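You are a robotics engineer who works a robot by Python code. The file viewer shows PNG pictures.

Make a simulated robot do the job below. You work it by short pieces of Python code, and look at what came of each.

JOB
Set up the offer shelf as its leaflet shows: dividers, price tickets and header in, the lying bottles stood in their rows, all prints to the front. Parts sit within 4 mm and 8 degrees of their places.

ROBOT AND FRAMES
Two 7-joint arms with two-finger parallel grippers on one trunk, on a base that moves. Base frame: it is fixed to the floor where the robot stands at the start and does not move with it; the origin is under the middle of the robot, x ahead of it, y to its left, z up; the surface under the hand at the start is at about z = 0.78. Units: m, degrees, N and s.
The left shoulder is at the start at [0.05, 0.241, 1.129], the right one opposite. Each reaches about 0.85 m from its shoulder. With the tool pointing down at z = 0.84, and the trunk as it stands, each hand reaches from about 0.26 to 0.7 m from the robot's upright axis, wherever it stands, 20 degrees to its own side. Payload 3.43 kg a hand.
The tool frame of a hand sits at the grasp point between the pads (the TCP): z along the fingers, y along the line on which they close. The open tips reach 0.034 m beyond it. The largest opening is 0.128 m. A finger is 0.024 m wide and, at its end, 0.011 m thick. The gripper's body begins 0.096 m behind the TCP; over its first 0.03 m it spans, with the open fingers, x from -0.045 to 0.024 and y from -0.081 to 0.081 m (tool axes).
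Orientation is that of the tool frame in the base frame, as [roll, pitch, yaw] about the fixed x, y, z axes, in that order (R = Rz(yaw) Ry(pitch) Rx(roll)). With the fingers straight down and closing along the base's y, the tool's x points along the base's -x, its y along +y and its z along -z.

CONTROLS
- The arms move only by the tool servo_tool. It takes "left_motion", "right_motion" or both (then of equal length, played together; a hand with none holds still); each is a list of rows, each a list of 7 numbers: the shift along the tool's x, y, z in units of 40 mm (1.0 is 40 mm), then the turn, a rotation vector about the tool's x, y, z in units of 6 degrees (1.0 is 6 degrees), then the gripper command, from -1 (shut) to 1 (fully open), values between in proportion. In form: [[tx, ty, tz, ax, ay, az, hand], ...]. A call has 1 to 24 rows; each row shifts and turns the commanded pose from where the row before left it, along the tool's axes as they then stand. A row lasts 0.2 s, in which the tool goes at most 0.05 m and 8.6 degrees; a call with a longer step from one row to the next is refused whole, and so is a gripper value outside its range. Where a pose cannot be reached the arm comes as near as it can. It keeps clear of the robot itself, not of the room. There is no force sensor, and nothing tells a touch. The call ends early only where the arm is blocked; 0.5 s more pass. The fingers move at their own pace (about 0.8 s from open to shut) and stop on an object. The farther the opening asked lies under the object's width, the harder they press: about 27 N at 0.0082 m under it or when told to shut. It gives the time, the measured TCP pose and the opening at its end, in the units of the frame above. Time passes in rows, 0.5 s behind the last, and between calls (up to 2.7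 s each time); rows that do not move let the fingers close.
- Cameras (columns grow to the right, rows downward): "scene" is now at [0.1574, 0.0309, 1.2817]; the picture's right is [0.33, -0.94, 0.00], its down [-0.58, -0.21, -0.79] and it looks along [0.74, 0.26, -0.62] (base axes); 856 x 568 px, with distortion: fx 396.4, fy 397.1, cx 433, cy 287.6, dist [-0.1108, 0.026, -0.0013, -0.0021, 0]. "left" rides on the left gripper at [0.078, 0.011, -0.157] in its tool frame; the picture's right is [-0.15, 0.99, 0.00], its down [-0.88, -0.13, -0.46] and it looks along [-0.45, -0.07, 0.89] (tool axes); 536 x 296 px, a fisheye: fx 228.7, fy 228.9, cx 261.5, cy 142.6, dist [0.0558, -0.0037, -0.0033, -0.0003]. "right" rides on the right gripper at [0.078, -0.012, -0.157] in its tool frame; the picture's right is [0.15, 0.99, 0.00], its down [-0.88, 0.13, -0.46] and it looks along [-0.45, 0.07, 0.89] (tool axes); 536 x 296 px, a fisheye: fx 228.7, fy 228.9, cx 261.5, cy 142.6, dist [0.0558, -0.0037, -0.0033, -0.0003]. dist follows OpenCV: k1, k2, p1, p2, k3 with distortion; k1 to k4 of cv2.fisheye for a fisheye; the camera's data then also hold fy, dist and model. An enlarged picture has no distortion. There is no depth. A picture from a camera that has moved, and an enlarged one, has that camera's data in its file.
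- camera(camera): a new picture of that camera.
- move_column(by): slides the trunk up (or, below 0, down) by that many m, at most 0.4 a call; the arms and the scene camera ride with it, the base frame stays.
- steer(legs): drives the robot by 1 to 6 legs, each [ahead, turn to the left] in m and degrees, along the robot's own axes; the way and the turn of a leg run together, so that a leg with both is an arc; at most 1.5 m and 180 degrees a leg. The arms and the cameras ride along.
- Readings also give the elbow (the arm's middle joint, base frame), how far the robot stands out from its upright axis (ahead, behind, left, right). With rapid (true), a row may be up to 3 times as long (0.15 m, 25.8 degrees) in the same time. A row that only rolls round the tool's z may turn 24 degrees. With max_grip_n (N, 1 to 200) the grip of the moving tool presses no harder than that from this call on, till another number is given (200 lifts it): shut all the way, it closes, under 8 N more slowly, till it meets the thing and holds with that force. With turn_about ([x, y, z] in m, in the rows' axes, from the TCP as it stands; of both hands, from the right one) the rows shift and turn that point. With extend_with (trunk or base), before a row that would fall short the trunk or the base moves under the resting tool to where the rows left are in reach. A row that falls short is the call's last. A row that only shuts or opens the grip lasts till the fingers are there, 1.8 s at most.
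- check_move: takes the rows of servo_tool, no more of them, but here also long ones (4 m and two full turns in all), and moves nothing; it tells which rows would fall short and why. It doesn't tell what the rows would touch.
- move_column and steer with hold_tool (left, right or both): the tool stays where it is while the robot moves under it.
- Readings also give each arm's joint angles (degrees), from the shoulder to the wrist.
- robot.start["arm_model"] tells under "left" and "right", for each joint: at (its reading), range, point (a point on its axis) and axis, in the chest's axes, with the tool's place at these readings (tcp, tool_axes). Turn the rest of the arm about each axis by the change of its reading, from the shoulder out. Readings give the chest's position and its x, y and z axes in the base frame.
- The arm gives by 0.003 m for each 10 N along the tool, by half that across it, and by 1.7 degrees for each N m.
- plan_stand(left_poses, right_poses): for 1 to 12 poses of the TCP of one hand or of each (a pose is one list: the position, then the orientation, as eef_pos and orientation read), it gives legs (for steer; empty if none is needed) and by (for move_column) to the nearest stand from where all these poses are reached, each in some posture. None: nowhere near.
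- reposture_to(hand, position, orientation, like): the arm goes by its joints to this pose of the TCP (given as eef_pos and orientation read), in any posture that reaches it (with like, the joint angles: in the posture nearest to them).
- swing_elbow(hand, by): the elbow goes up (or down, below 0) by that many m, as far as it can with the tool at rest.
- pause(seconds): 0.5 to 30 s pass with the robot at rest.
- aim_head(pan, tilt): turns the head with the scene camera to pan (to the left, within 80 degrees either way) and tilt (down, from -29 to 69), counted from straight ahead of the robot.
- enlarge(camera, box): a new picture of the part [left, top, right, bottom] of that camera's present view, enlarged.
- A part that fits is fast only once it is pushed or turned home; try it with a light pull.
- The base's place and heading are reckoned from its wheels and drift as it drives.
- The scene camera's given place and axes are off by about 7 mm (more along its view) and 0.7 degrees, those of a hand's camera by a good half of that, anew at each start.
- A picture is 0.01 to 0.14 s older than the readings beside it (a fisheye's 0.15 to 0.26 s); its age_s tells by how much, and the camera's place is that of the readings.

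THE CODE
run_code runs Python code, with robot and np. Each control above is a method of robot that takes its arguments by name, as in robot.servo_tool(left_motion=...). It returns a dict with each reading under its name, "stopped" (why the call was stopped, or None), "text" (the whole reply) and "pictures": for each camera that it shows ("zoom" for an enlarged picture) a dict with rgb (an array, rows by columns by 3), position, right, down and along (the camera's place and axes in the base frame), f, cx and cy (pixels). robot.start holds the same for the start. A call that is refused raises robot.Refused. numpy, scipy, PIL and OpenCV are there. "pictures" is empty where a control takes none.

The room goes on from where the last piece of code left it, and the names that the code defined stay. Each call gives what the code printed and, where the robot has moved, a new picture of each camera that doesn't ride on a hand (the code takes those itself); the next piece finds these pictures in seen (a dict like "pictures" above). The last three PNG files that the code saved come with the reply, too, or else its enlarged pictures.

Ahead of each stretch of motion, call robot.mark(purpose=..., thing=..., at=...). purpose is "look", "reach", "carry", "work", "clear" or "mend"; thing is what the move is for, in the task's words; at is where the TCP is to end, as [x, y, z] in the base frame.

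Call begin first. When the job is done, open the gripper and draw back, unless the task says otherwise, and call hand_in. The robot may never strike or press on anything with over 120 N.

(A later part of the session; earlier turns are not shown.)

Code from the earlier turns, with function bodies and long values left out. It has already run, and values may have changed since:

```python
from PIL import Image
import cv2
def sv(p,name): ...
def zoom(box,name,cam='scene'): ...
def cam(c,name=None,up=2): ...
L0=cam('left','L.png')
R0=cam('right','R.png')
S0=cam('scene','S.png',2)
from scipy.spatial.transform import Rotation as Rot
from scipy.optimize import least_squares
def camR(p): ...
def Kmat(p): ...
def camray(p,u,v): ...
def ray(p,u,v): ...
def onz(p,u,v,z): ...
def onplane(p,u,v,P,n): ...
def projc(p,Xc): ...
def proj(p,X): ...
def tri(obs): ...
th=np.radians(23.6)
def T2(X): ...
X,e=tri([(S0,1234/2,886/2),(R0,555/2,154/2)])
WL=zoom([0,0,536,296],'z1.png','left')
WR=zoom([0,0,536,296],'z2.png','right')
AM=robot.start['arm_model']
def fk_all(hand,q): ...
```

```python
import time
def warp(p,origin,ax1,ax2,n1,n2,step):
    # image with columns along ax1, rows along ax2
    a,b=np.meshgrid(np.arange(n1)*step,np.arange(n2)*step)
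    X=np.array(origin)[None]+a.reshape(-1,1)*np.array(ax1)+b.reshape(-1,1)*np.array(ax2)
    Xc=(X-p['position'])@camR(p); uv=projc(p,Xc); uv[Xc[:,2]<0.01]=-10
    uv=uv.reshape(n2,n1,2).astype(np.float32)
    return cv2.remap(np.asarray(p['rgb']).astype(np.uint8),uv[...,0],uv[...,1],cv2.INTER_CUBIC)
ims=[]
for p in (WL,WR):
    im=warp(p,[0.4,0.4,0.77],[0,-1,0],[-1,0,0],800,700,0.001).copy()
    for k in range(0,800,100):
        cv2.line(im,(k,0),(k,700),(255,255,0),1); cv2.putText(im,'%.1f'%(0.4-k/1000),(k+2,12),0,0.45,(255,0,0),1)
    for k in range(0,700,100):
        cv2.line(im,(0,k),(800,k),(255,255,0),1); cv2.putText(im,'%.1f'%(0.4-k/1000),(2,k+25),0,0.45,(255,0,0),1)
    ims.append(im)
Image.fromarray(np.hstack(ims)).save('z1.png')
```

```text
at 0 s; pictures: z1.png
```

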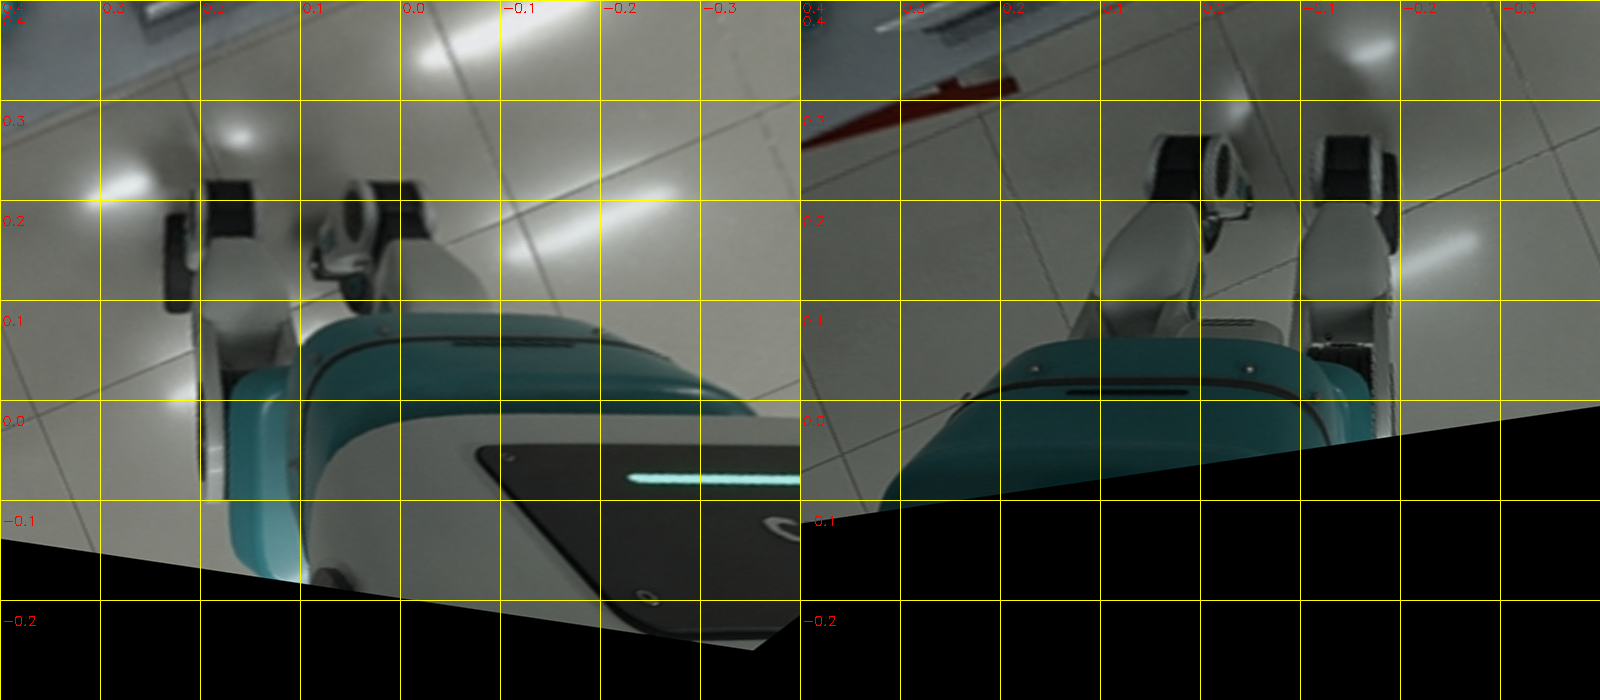

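```python
def gridimg(p,name,step=50,up=1):
    im=np.asarray(p['rgb']).astype(np.uint8).copy()
    if up!=1: im=cv2.resize(im,None,fx=up,fy=up,interpolation=cv2.INTER_CUBIC)
    Image.fromarray(im).save(name)
Zb=zoom([425,150,485,210],'tmp.png','right')
for n,(u,v,z) in dict(or_cap=(135,362,.805),or_bot=(185,160,.805),bl_bot=(172,305,.855),gr_cap=(262,352,.805)).items():
    print(n,T2(onz(Zb,u,v,z)))
for n,(u,v,z) in dict(or2cap=(672,497,.805),blcap=(268,803,.805),blbot=(535,790,.805),y1cap=(1497,757,.805),y1bot=(1263,772,.805),y2cap=(1160,582,.805),o1cap=(1200,638,.805),gcap=(1265,493,.855),gbot=(1365,620,.855),y3lab=(1125,414,.83)).items():
    print(n,T2(onz(S0,u/2-.25,v/2-.25,z)))
A1=zoom([345,240,465,370],'z1.png'); A2=zoom([455,235,585,365],'z2.png'); A3=zoom([360,115,560,165],'z3.png')
```

```text
or_cap [1.0206 0.2271 0.805 ]
or_bot [0.8263 0.2283 0.805 ]
bl_bot [0.9036 0.1916 0.855 ]
gr_cap [1.0351 0.3201 0.805 ]
or2cap [0.9236 0.1292 0.805 ]
blcap [0.5206 0.388  0.805 ]
blbot [0.5258 0.1841 0.805 ]
y1cap [ 0.4918 -0.5673  0.805 ]
y1bot [ 0.5003 -0.3633  0.805 ]
y2cap [ 0.7336 -0.3658  0.805 ]
o1cap [ 0.6514 -0.3735  0.805 ]
gcap [ 0.81  -0.5    0.855]
gbot [ 0.6085 -0.4939  0.855 ]
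y3lab [ 1.0431 -0.431   0.83  ]
at 0 s; pictures: z1.png, z2.png, z3.png
```

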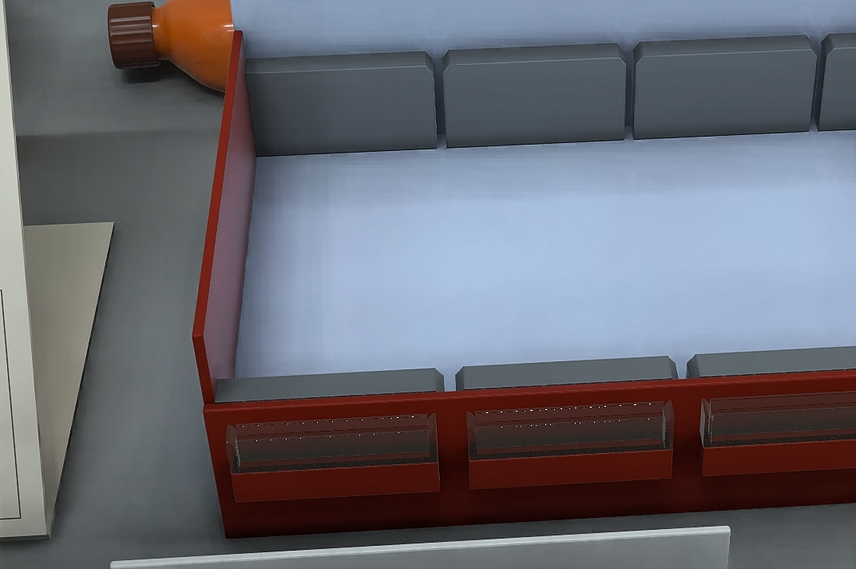

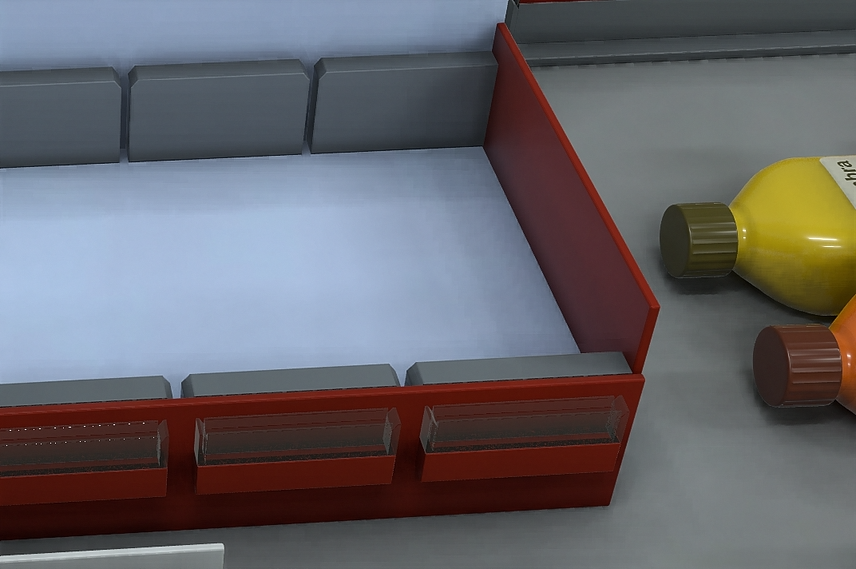

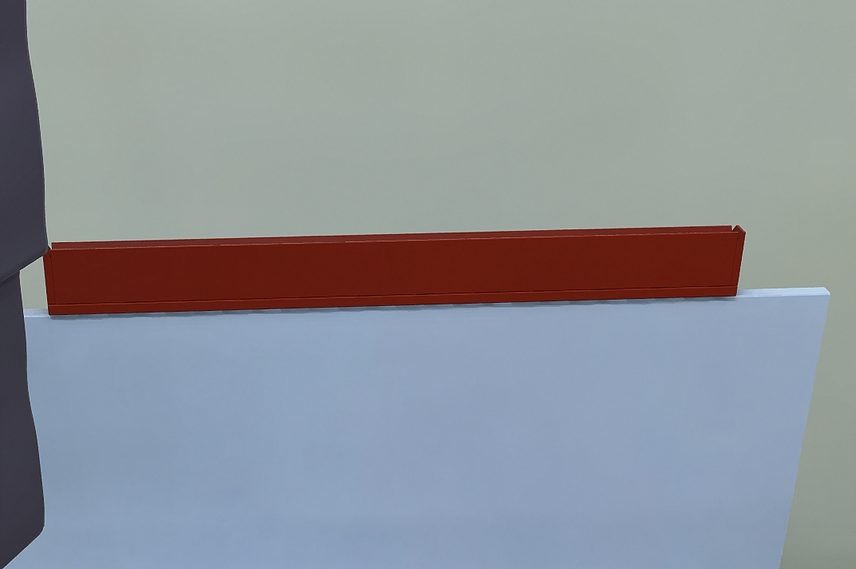

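```python
import pickle,os
def Rrpy(o): return Rot.from_euler('xyz',o,degrees=True).as_matrix()
ST={}
def upd(r):
    for k,v in r.items():
        if k not in('pictures',): ST[k]=v
    return r
upd(robot.start)
def mosaic(c,box,scale=4,nx=None):
    # one undistorted high-res picture out of enlarged tiles
    base=robot.camera(camera=c)['pictures'][c]
    W,H=(856,568) if c=='scene' else (536,296)
    tw,thh=(856/scale*0.92,568/scale*0.92) if c=='scene' else (536/scale*0.8,536/scale*0.8)
    l,t,r,b=box; n1=int(np.ceil((r-l)/tw)); n2=int(np.ceil((b-t)/thh)); tiles=[]
    for i in range(n1):
        for j in range(n2):
            bx=[l+(r-l)*i/n1-2,t+(b-t)*j/n2-2,l+(r-l)*(i+1)/n1+2,t+(b-t)*(j+1)/n2+2]
            bx=[int(max(0,bx[0])),int(max(0,bx[1])),int(min(W,bx[2])),int(min(H,bx[3]))]
            tiles.append(robot.enlarge(camera=c,box=bx)['pictures']['zoom'])
    f=base['f']*scale
    pts=[camray(base,u,v) for u in np.linspace(l,r,9) for v in np.linspace(t,b,9)]
    pts=np.array(pts); xy=np.clip(pts[:,:2]/np.maximum(pts[:,2:],.05),-2.1,2.1)
    x0,y0=xy.min(0); x1,y1=xy.max(0)
    w=int((x1-x0)*f); h=int((y1-y0)*f); cx=-x0*f; cy=-y0*f
    out=np.zeros((h,w,3),np.uint8)
    for z in sorted(tiles,key=lambda z:z['f']):
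        s=f/z['f']; M=np.array([[s,0,cx-s*z['cx']],[0,s,cy-s*z['cy']]])
        im=np.asarray(z['rgb']).astype(np.uint8)
        if s<0.8: im=cv2.GaussianBlur(im,(0,0),0.4/s)
        wi=cv2.warpAffine(im,M,(w,h),flags=cv2.INTER_CUBIC)
        m=np.zeros(im.shape[:2],np.uint8); m[3:-3,3:-3]=1
        m=cv2.warpAffine(m,M,(w,h),flags=cv2.INTER_NEAREST)>0
        out[m]=wi[m]
    p={k:base[k] for k in('position','right','down','along')}
    p.update(rgb=out,f=f,cx=cx,cy=cy,cam=c,st={k:v for k,v in ST.items() if k not in('text','arm_model')},native=base)
    return p
t0=time.time()
V={}
V['s0']=mosaic('scene',[40,110,780,480],4)
print(time.time()-t0,V['s0']['rgb'].shape)
V['l0']=mosaic('left',[150,20,470,220],4)
V['r0']=mosaic('right',[180,30,470,255],4)
print(time.time()-t0,V['l0']['rgb'].shape,V['r0']['rgb'].shape)
for k in V: V[k]['stn']=0
def show(p,name,box=None,maxw=1500):
    im=Image.fromarray(p['rgb'] if isinstance(p,dict) else p)
    if box is not None: im=im.crop(box)
    s=min(1,maxw/im.width,1200/im.height) if box is None else min(maxw/im.width,1100/im.height)
    im.resize((int(im.width*s),int(im.height*s)),Image.LANCZOS).save(name); return s
print(show(V['s0'],'z1.png'),show(V['l0'],'z2.png'),show(V['r0'],'z3.png'))
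```

```text
21.266935110092163 (1646, 3303, 3)
43.117406606674194 (1162, 1774, 3) (1318, 1587, 3)
0.45413260672116257 0.8455467869222097 0.9104704097116844
at 0 s; pictures: z1.png, z2.png, z3.png
```

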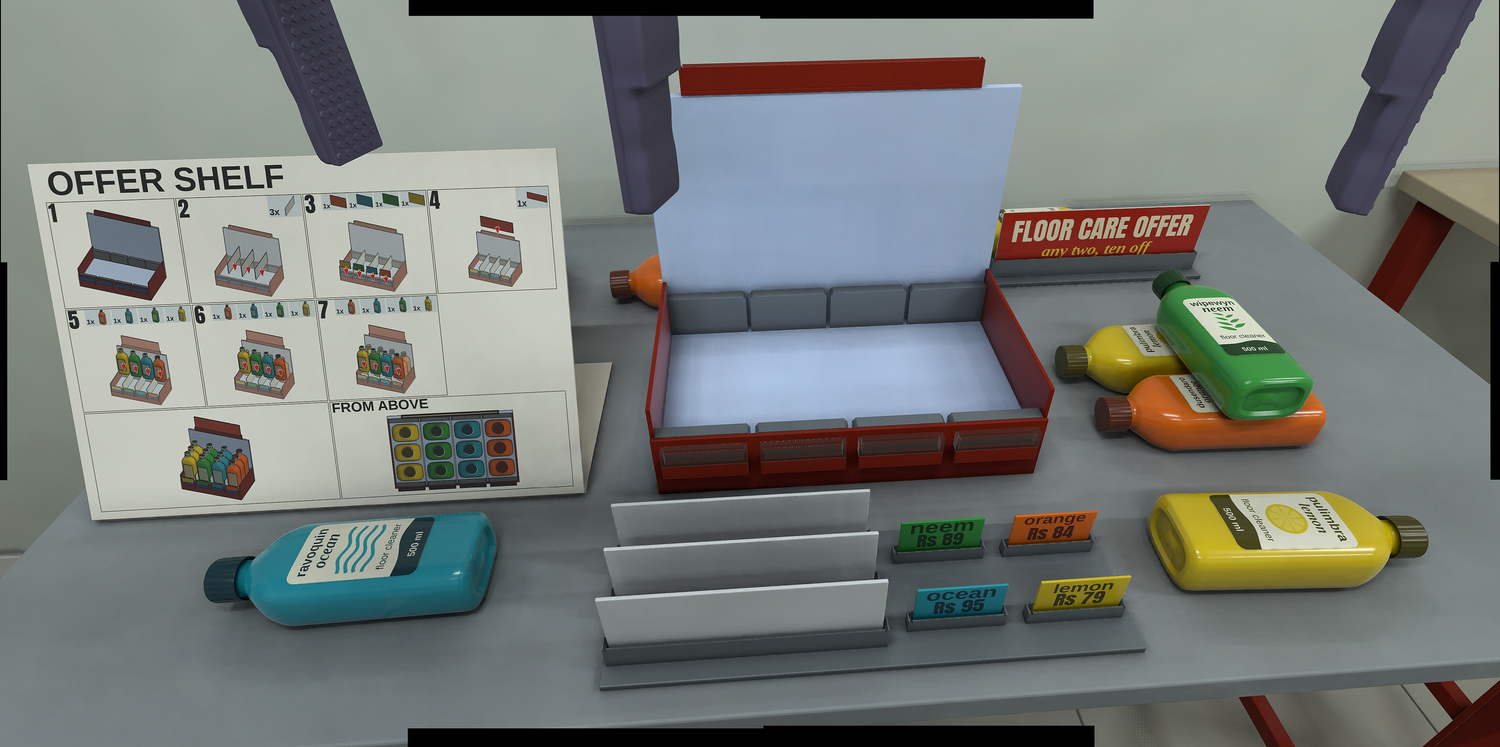

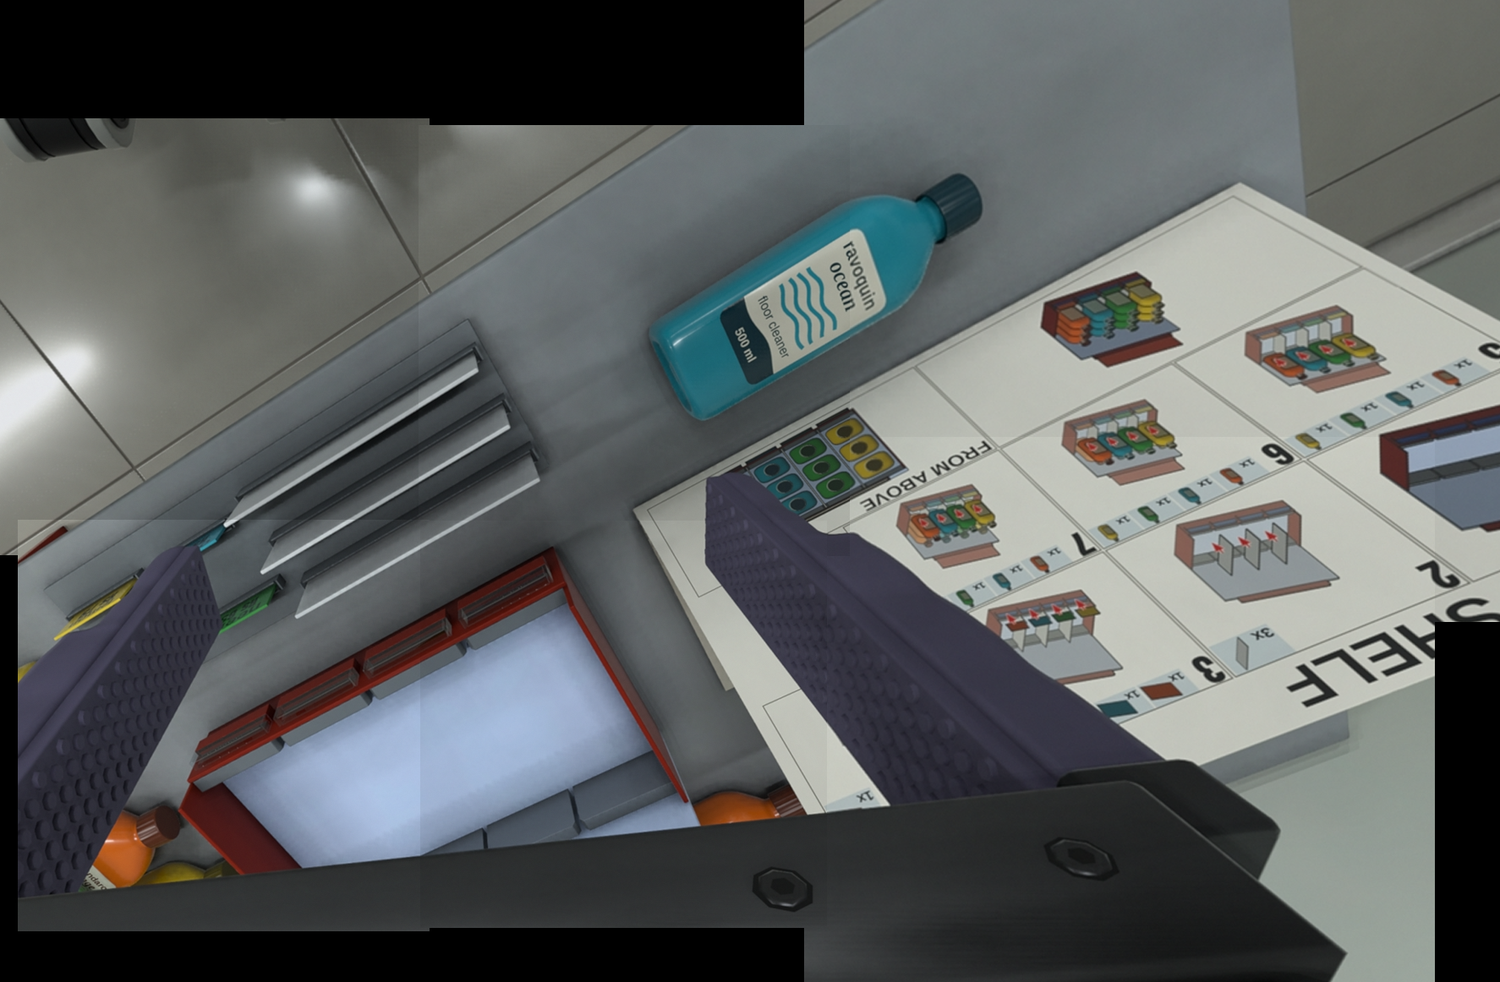

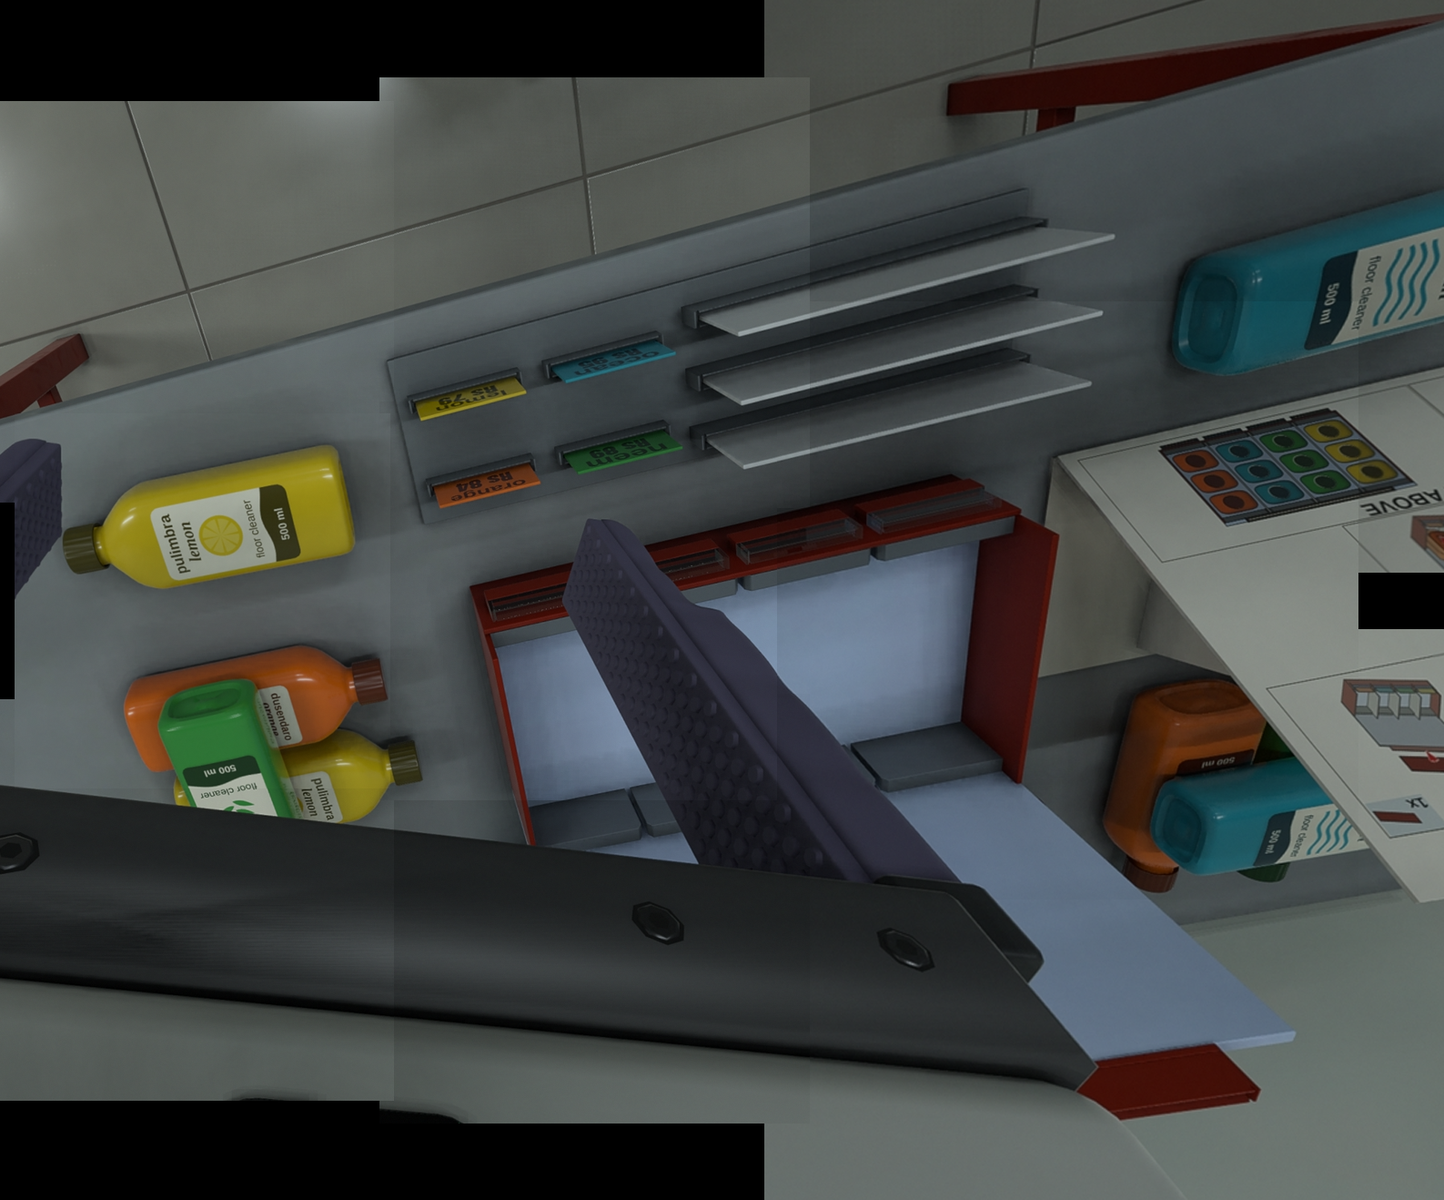

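```python
sc={'s0':0.45413260672116257,'l0':0.8455467869222097,'r0':0.9104704097116844}
CL={
'tBL':dict(s0=(659,493),l0=(554,548),r0=(952,475)),'tBR':dict(s0=(1035,472),l0=(198,742),r0=(471,588)),
'tTL':dict(s0=(651,439),l0=(566,585),r0=(1019,512)),'tTR':dict(s0=(1048,418),l0=(188,779),r0=(485,629)),
'sLF':dict(s0=(649,411),r0=(1055,534)),'sLB':dict(s0=(664,283),l0=(686,801),r0=(1020,782)),
'fBL':dict(s0=(672,333),l0=(654,750),r0=(963,723)),'hL':dict(s0=(680,67),r0=(1259,1092)),
'D0L':dict(s0=(596,599),l0=(479,366),r0=(1114,237)),'D0R':dict(s0=(888,581),l0=(225,523),r0=(739,334)),
'D1L':dict(s0=(604,549),l0=(510,426),r0=(1102,313)),'D1R':dict(s0=(878,533),l0=(262,571),r0=(742,402)),
'D2L':dict(s0=(611,505),l0=(539,478),r0=(1091,383)),'D2R':dict(s0=(869,491),l0=(296,615),r0=(745,466)),
'neemL':dict(s0=(901,522),r0=(682,448),l0=(279,594)),'neemR':dict(s0=(984,518),r0=(578,472)),
'orL':dict(s0=(1014,516),r0=(540,483)),'orR':dict(s0=(1097,513),r0=(441,507)),
'ocL':dict(s0=(917,591),r0=(676,353)),'ocR':dict(s0=(1008,585),r0=(566,381)),
'leL':dict(s0=(1041,582),r0=(526,392)),'leR':dict(s0=(1131,577),r0=(421,419),l0=(56,637)),
'leafBR':dict(s0=(584,492),l0=(634,511),r0=(1056,457)),'leafBL':dict(s0=(91,518),l0=(1241,183)),'leafTR':dict(s0=(556,149),r0=(1420,901)),
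'rackFL':dict(s0=(600,686),l0=(468,320),r0=(1028,190)),'rackFR':dict(s0=(1146,649),l0=(43,587),r0=(387,360)),
}
cams=['scene','left','right']
def corr(p,c):
    R=camR(p); R2=R@Rot.from_rotvec(c[3:]).as_matrix(); q=dict(p)
    q['position']=np.array(p['position'])+R@c[:3]; q['right'],q['down'],q['along']=R2.T; return q
names=list(CL)
X0=np.array([tri([(V[k],(u+.5)/sc[k]-.5,(v+.5)/sc[k]-.5) for k,(u,v) in CL[n].items()])[0] for n in names])
def res(x):
    C=x[:18].reshape(3,6); X=x[18:].reshape(-1,3); r=[]
    P={k:corr(V[k],C[cams.index(V[k]['cam'])]) for k in sc}
    for i,n in enumerate(names):
        for k,(u,v) in CL[n].items(): r+=list((proj(P[k],X[i])[0]-((np.array([u,v])+.5)/sc[k]-.5))/2.0)
    r+=list(C[0,:3]/.005)+list(C[0,3:]/.008)+list(C[1:,:3].ravel()/.003)+list(C[1:,3:].ravel()/.005)
    return np.array(r)
s=least_squares(res,np.r_[np.zeros(18),X0.ravel()],loss='soft_l1')
C=s.x[:18].reshape(3,6); print(C, np.sqrt(np.mean(s.fun**2)))
XX=dict(zip(names,s.x[18:].reshape(-1,3)))
for n in names: print(n,T2(XX[n]))
P0=corr(V['s0'],C[0]); k=sc['s0']
def sp(u,v,uu): return T2(onplane(P0,u/k,v/k,np.array([np.cos(th),np.sin(th),0])*uu,np.array([np.cos(th),np.sin(th),0])))
uu=T2(XX['sLB'])[0]
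print('bwTR',sp(1022,87,uu),'hR',sp(985,60,uu-.003),'hbot',sp(982,87,uu-.003))
```

```text
[[-0.0047  0.0011  0.0029 -0.0001  0.0044  0.0073]
 [-0.0004  0.0001  0.0019  0.0028  0.0012 -0.01  ]
 [-0.0007  0.0002 -0.0041 -0.0023  0.0012  0.001 ]] 0.9351535610381424
tBL [0.6071 0.0593 0.777 ]
tBR [ 0.5996 -0.2881  0.7835]
tTL [0.6095 0.0585 0.8433]
tTR [ 0.6037 -0.2876  0.8454]
sLF [0.6094 0.0562 0.8759]
sLB [0.8085 0.0562 0.8752]
fBL [0.7938 0.0515 0.8212]
hL [0.8137 0.0179 1.091 ]
D0L [0.4458 0.0808 0.8574]
D0R [ 0.4441 -0.1155  0.8568]
D1L [0.4863 0.0804 0.8574]
D1R [ 0.4845 -0.1156  0.8569]
D2L [0.5262 0.0801 0.8574]
D2R [ 0.5246 -0.1156  0.8568]
neemL [ 0.5167 -0.141   0.8259]
neemR [ 0.5143 -0.2074  0.8277]
orL [ 0.5154 -0.2321  0.8264]
orR [ 0.513  -0.2985  0.8269]
ocL [ 0.4542 -0.1406  0.8272]
ocR [ 0.4534 -0.2072  0.8276]
leL [ 0.4538 -0.2318  0.8276]
leR [ 0.4528 -0.2985  0.8275]
leafBR [0.6106 0.1264 0.7806]
leafBL [0.6094 0.5443 0.7881]
leafTR [0.7632 0.1254 1.0416]
rackFL [0.4258 0.0876 0.7831]
rackFR [ 0.4216 -0.3093  0.7821]
bwTR [ 0.8085 -0.2895  1.0674] hR [ 0.8055 -0.25    1.0928] hbot [ 0.8055 -0.2511  1.0694]
at 0 s; pictures: none, as the robot has not moved
```

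```python
def Rx(a): c,s=np.cos(a),np.sin(a); return np.array([[1,0,0],[0,c,-s],[0,s,c]])
def Ry(a): c,s=np.cos(a),np.sin(a); return np.array([[c,0,s],[0,1,0],[-s,0,c]])
def Rz(a): c,s=np.cos(a),np.sin(a); return np.array([[c,-s,0],[s,c,0],[0,0,1]])
rad=np.radians; deg=np.degrees
DD=np.diag([-1.,1,-1]); LIM=np.array(AM['left']['range'])
SG={'left':1,'right':-1}
E0=np.array([.02,0,-.31]); F0=np.array([-.02,0,-.30]); LT=0.236
def shoulder(h): return np.array([.05,.2412*SG[h],0])
def fk(h,q):
    s=SG[h]; q=rad(q); Rs=Ry(-q[0])@Rx(s*q[1])@Rz(s*q[2]); S=shoulder(h)
    E=S+Rs@E0; Rf=Rs@Ry(-q[3]); W=E+Rf@F0; R=Rf@Rz(s*q[4])@Ry(-q[5])@Rz(s*q[6])@DD
    return W+R[:,2]*LT,R,E,W
_q4=np.linspace(rad(7.6),rad(144),400); _d=np.array([np.linalg.norm(E0+Ry(-a)@F0) for a in _q4])
def wrap(a): return (a+180)%360-180
def ik(h,p,R,sw):
    # p,R in chest frame; sw swivel: 0 elbow down, 90 out to the side, 180 up
    s=SG[h]; S=shoulder(h); w=p-R[:,2]*LT-S; d=np.linalg.norm(w)
    if d>_d[0] or d<_d[-1]: return []
    q4=np.interp(-d,-_d,_q4); w0=E0+Ry(-q4)@F0; a0=w0/np.linalg.norm(w0)
    b0=E0-a0*(E0@a0); b0/=np.linalg.norm(b0); a=w/d
    dn=np.array([0,0,-1.]); dn=dn-a*(dn@a); dn/=np.linalg.norm(dn); out=np.cross(a,dn)*s
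    b=dn*np.cos(rad(sw))+out*np.sin(rad(sw))
    Rs=np.stack([a,b,np.cross(a,b)],1)@np.stack([a0,b0,np.cross(a0,b0)],1).T
    x=np.arcsin(np.clip(-Rs[1,2],-1,1)); y=np.arctan2(Rs[0,2],Rs[2,2]); z=np.arctan2(Rs[1,0],Rs[1,1])
    sh=[(-deg(y),s*deg(x),s*deg(z)),(wrap(-deg(y)+180),wrap(180-s*deg(x)),wrap(s*deg(z)+180))]
    M=(Rs@Ry(-q4)).T@R@DD
    B=np.arccos(np.clip(M[2,2],-1,1)); A=np.arctan2(M[1,2],M[0,2]); Cc=np.arctan2(M[2,1],-M[2,0])
    wr=[(s*deg(A),-deg(B),s*deg(Cc)),(wrap(s*deg(A)+180),deg(B),wrap(s*deg(Cc)+180))]
    return [np.array([*i,deg(q4),*j]) for i in sh for j in wr]
def margin(q): return np.min(np.minimum(q-LIM[:,0],LIM[:,1]-q))
for h in SG:
    q=np.array(ST[h+'_joint angles']); p,R,E,W=fk(h,q); print(h,p+ST['chest position'],ST[h+'_eef_pos'],E+ST['chest position'])
    best=min(((np.abs(x-q).max(),sw) for sw in range(0,181) for x in ik(h,p,R,sw))); print(best)
def Rdown(psi): return Rz(rad(psi))@DD
def toChest(stn,p,R):
    u,v,hd,z=stn; Q=Rz(rad(hd)).T; return Q@(np.array(p)-[u,v,z]),Q@R
def table(h,stn,p,R,sws=(45,70,90,110,135)):
    pc,Rc=toChest(stn,p,R)
    for sw in sws:
        print('   sw',sw,[np.round(q).astype(int).tolist() for q in ik(h,pc,Rc,sw) if margin(q)>0])
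stn=(0.15,-0.065,0,1.129)
for h in SG:
  for nm,p,psi in (('D0',(0.445,-0.017,0.87),90),('D0',(0.445,-0.017,0.87),-90),('slot',(0.71,-0.115,0.9),0),('tick',(0.455,-0.265,0.85),90),('tick',(0.455,-0.265,0.85),-90)):
    print(h,nm,psi); table(h,stn,p,Rdown(psi),(70,110))
r=robot.check_move(right_motion=[[1,0,4,0,0,5,0]]); print(r['text'])
```

```text
left [0.3737 0.234  1.1941] [0.3738, 0.2345, 1.1939] [0.2144 0.4482 1.2917]
(np.float64(0.17064312579208263), 93)
right [ 0.4843 -0.1548  1.1817] [0.4843, -0.1548, 1.1818] [ 0.2976 -0.3481  1.2831]
(np.float64(0.09670341826328865), 93)
left D0 90
   sw 70 [[69, 21, -76, 126, 77, -106, -170], [69, 21, -76, 126, -103, 106, 10]]
   sw 110 [[106, 20, -109, 126, 95, -70, -167], [106, 20, -109, 126, -85, 70, 13]]
left D0 -90
   sw 70 [[69, 21, -76, 126, 77, -106, 10], [69, 21, -76, 126, -103, 106, -170]]
   sw 110 [[106, 20, -109, 126, 95, -70, 13], [106, 20, -109, 126, -85, 70, -167]]
left slot 0
   sw 70 [[84, -11, -72, 40, 71, -97, 49], [84, -11, -72, 40, -109, 97, -131]]
   sw 110 [[97, -11, -107, 40, 109, -84, 49], [97, -11, -107, 40, -71, 84, -131]]
left tick 90
   sw 70 []
   sw 110 []
left tick -90
   sw 70 []
   sw 110 []
right D0 90
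   sw 70 [[72, 3, -80, 111, 76, -105, 14], [72, 3, -80, 111, -104, 105, -166]]
   sw 110 [[104, 2, -105, 111, 98, -71, 16], [104, 2, -105, 111, -82, 71, -164]]
right D0 -90
   sw 70 [[72, 3, -80, 111, 76, -105, -166], [72, 3, -80, 111, -104, 105, 14]]
   sw 110 [[104, 2, -105, 111, 98, -71, -164], [104, 2, -105, 111, -82, 71, 16]]
right slot 0
   sw 70 [[81, 8, -71, 62, 73, -101, 50], [81, 8, -71, 62, -107, 101, -130]]
   sw 110 [[101, 8, -109, 62, 108, -80, 50], [101, 8, -109, 62, -72, 80, -130]]
right tick 90
   sw 70 [[52, 53, -59, 137, 74, -105, -14], [52, 53, -59, 137, -106, 105, 166]]
   sw 110 [[113, 51, -125, 137, 87, -68, -8], [113, 51, -125, 137, -93, 68, 172]]
right tick -90
   sw 70 [[52, 53, -59, 137, 74, -105, 166], [52, 53, -59, 137, -106, 105, -14]]
   sw 110 [[113, 51, -125, 137, 87, -68, 172], [113, 51, -125, 137, -93, 68, -8]]
every row is in reach
at 0 s; pictures: scene
```

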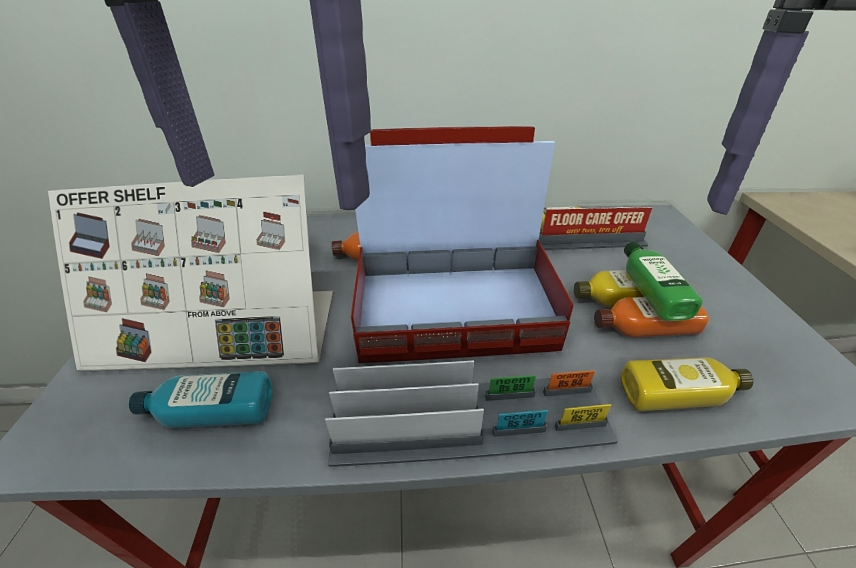

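```python
def W2B0(X): return Rz(th)@np.array(X,float)
robot.mark(purpose='reach',thing='dividers',at=W2B0([0.525,-0.018,0.87]).round(3).tolist())
r=upd(robot.steer(legs=[[0.144,23.5]])); print(r['text'])
r=upd(robot.aim_head(pan=-8,tilt=49)); print(r['text'])
```

```text
time_s: 1.9
left_eef_pos: [0.3858, 0.3944, 1.1935]
left_orientation: [-179.9, 0.0, -155.9]
left_opening: 0.128
left_joint angles: [135.1, 45.5, -92.8, 94.7, 126.1, -115.2, 56.9]
left_elbow: [0.1513, 0.5233, 1.2933]
right_eef_pos: [0.6447, 0.0846, 1.1825]
right_orientation: [179.9, 0.0, -156.1]
right_opening: 0.1281
right_joint angles: [121.8, 23.8, -86.5, 67.7, -67.5, 115.2, -130.0]
right_elbow: [0.5548, -0.1675, 1.2849]
trunk travel left (down, up): [-0.3, 0.101]
robot x, y, heading: [0.1385, 0.0304, 23.9]
stands out: [0.532, 0.28, 0.512, 0.412]
chest position: [0.1391, 0.0282, 1.1289]
chest axes: [[0.9139, 0.406, -0.0002], [-0.406, 0.9139, -0.0003], [0.0, 0.0004, 1.0]]
head pan, tilt: [19.5, 38.0]
time_s: 3.2
left_eef_pos: [0.386, 0.3942, 1.1937]
left_orientation: [-180.0, 0.0, -155.9]
left_opening: 0.128
left_joint angles: [135.1, 45.5, -92.8, 94.7, 126.2, -115.2, 56.9]
left_elbow: [0.1562, 0.5232, 1.2926]
right_eef_pos: [0.6451, 0.0845, 1.1825]
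right_orientation: [179.9, 0.0, -156.1]
right_opening: 0.1281
right_joint angles: [121.8, 23.8, -86.5, 67.7, -67.5, 115.2, -130.0]
right_elbow: [0.5548, -0.1675, 1.2849]
trunk travel left (down, up): [-0.3, 0.101]
robot x, y, heading: [0.1389, 0.0305, 23.9]
stands out: [0.532, 0.28, 0.512, 0.412]
chest position: [0.1395, 0.028, 1.129]
chest axes: [[0.9137, 0.4063, 0.0], [-0.4063, 0.9137, 0.0], [0.0, 0.0, 1.0]]
head pan, tilt: [-7.9, 49.0]
at 3 s; pictures: scene
```

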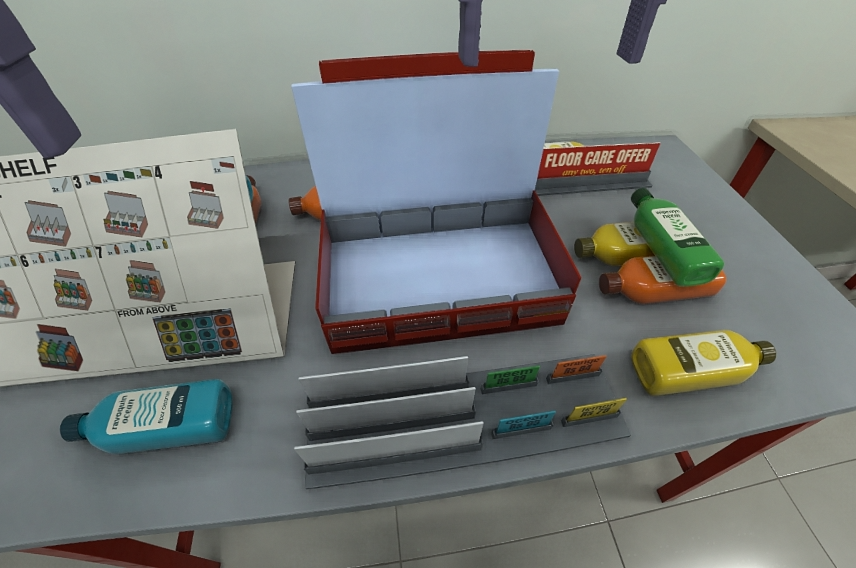

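```python
V['s1']=mosaic('scene',[150,0,680,500],4)
V['r1']=mosaic('right',[150,0,450,240],4)
V['l1']=mosaic('left',[100,0,420,220],3)
for k in ('s1','r1','l1'): V[k]['stn']=1; sc[k]=show(V[k],k+'.png')
print(sc)
```

```text
{'s0': 0.45413260672116257, 'l0': 0.8455467869222097, 'r0': 0.9104704097116844, 's1': 0.5491990846681922, 'r1': 0.8869179600886918, 'l1': 1}
at 3 s; pictures: s1.png, r1.png, l1.png
```

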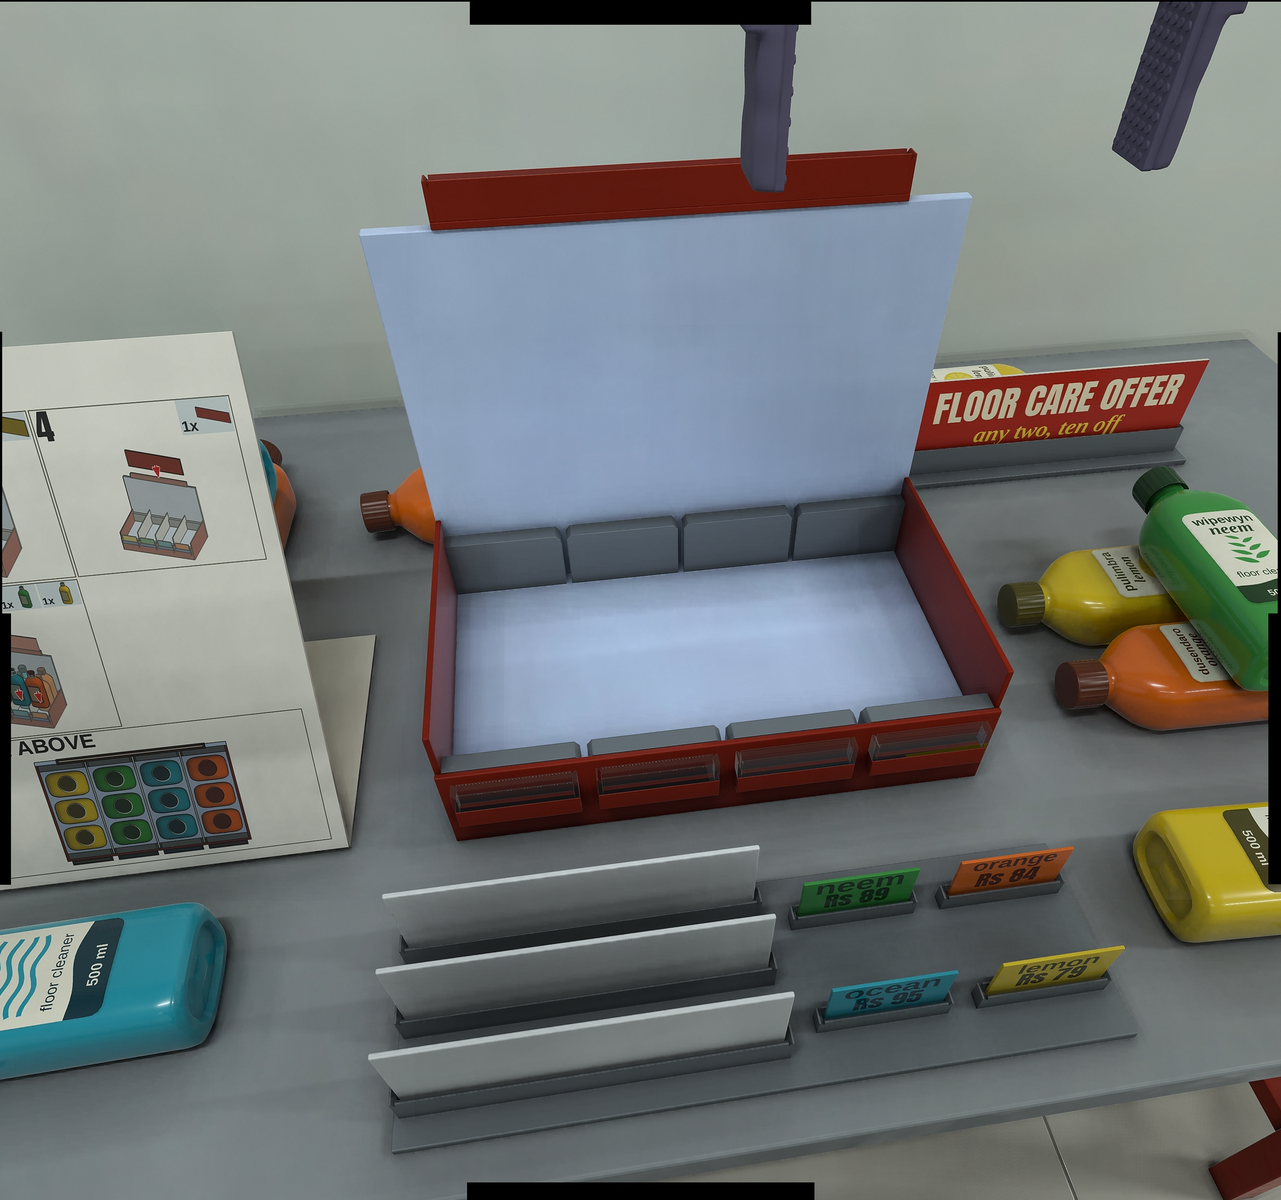

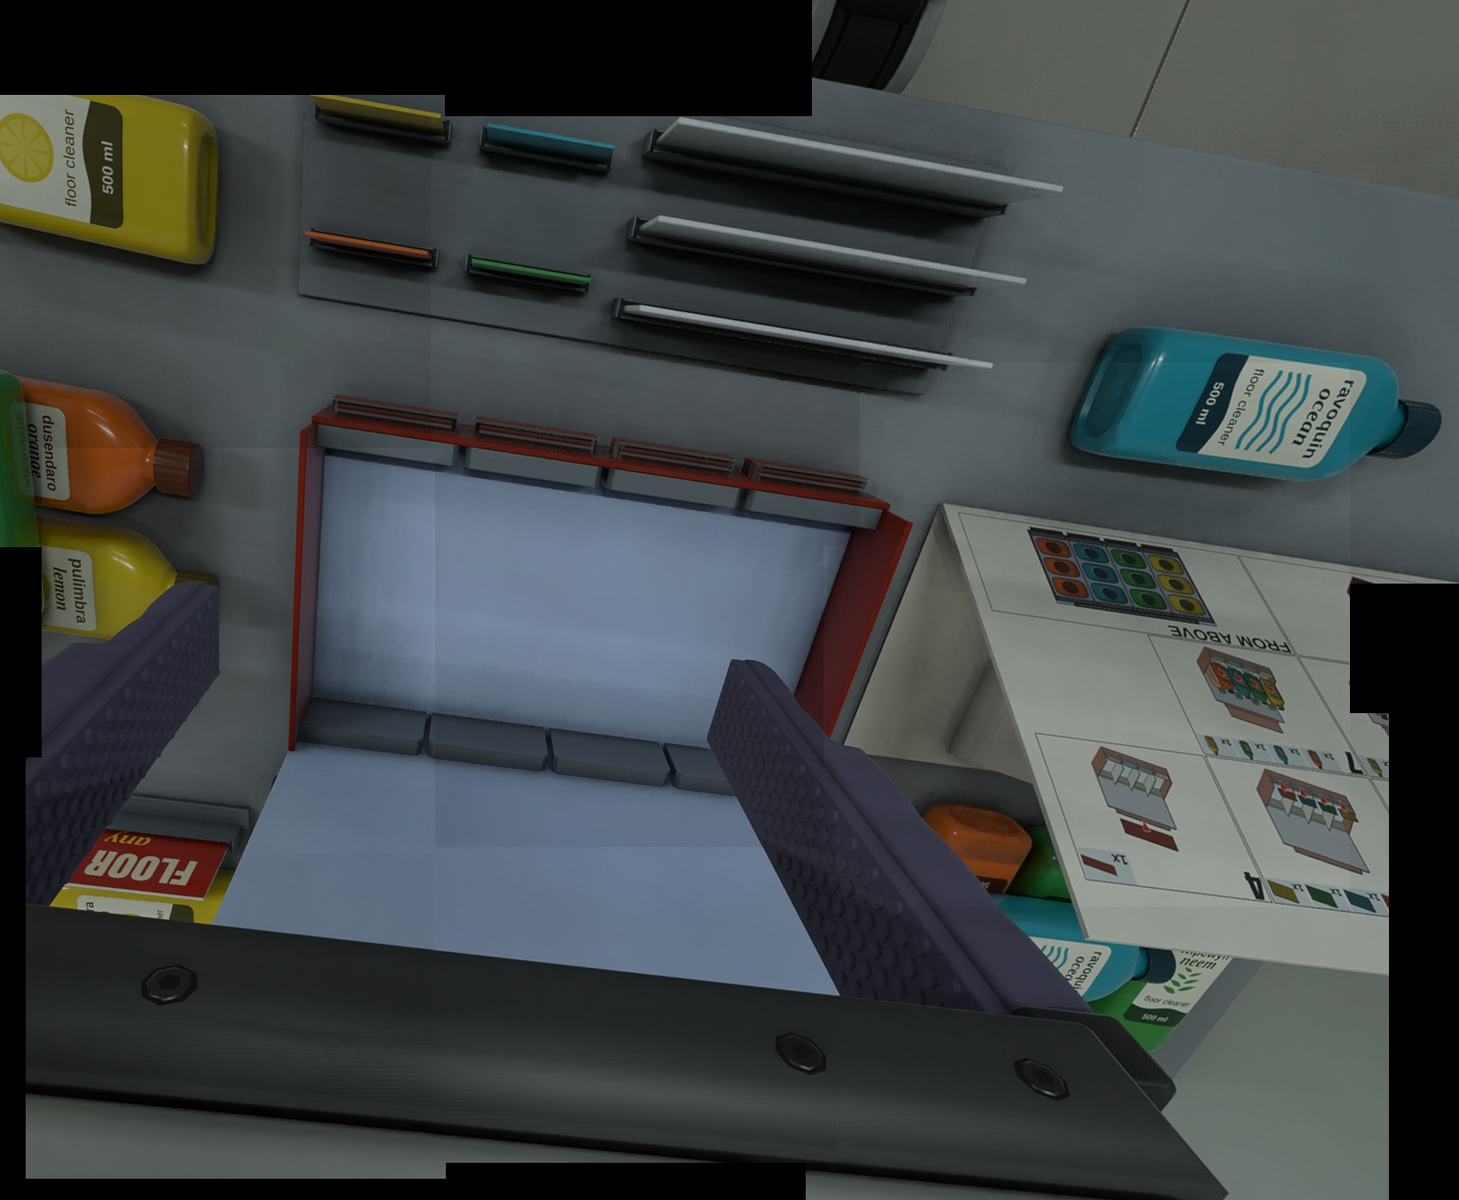

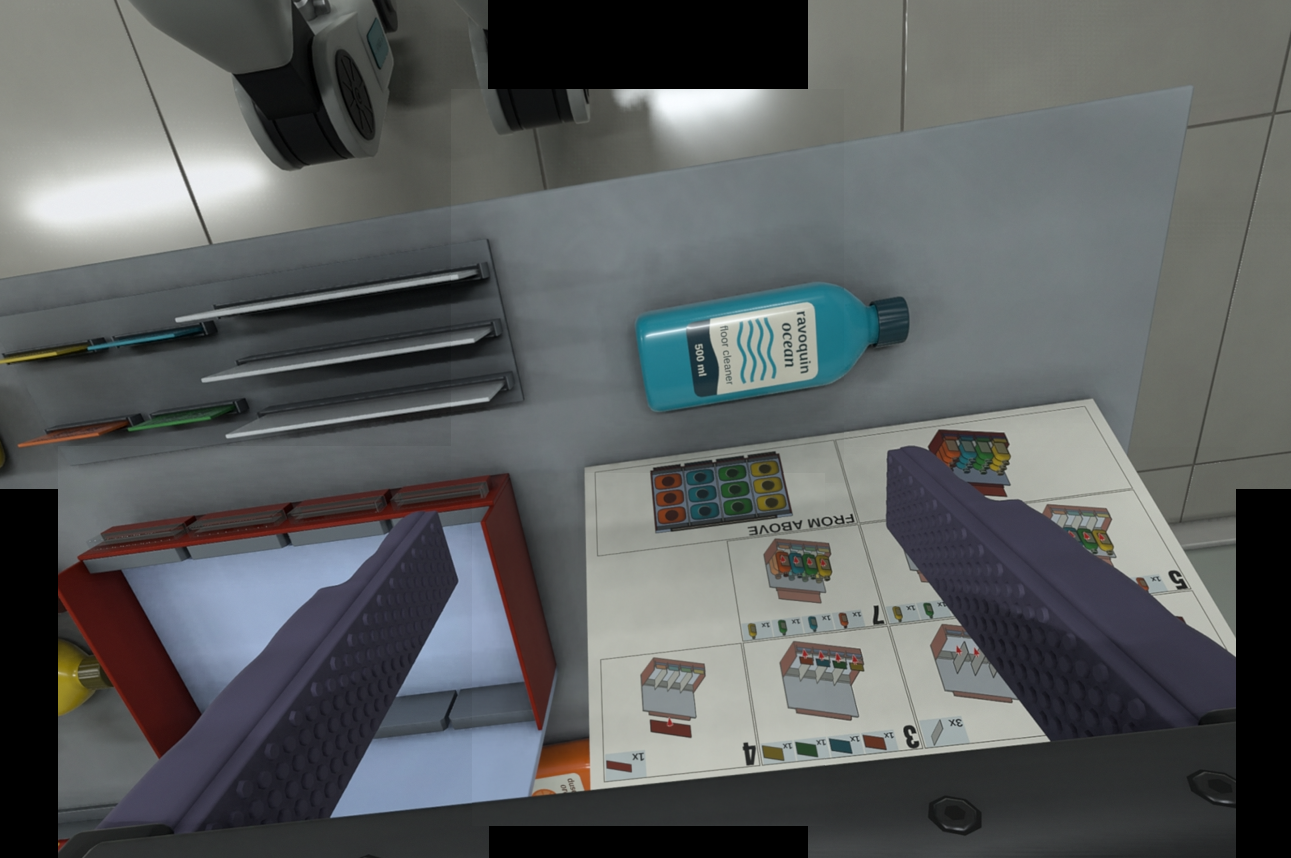

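```python
a=zoom([375,280,475,346],'z1.png'); b=zoom([335,185,455,255],'z2.png'); c=zoom([235,85,300,130],'z3.png','right')
```

```text
at 3 s; pictures: z1.png, z2.png, z3.png
```

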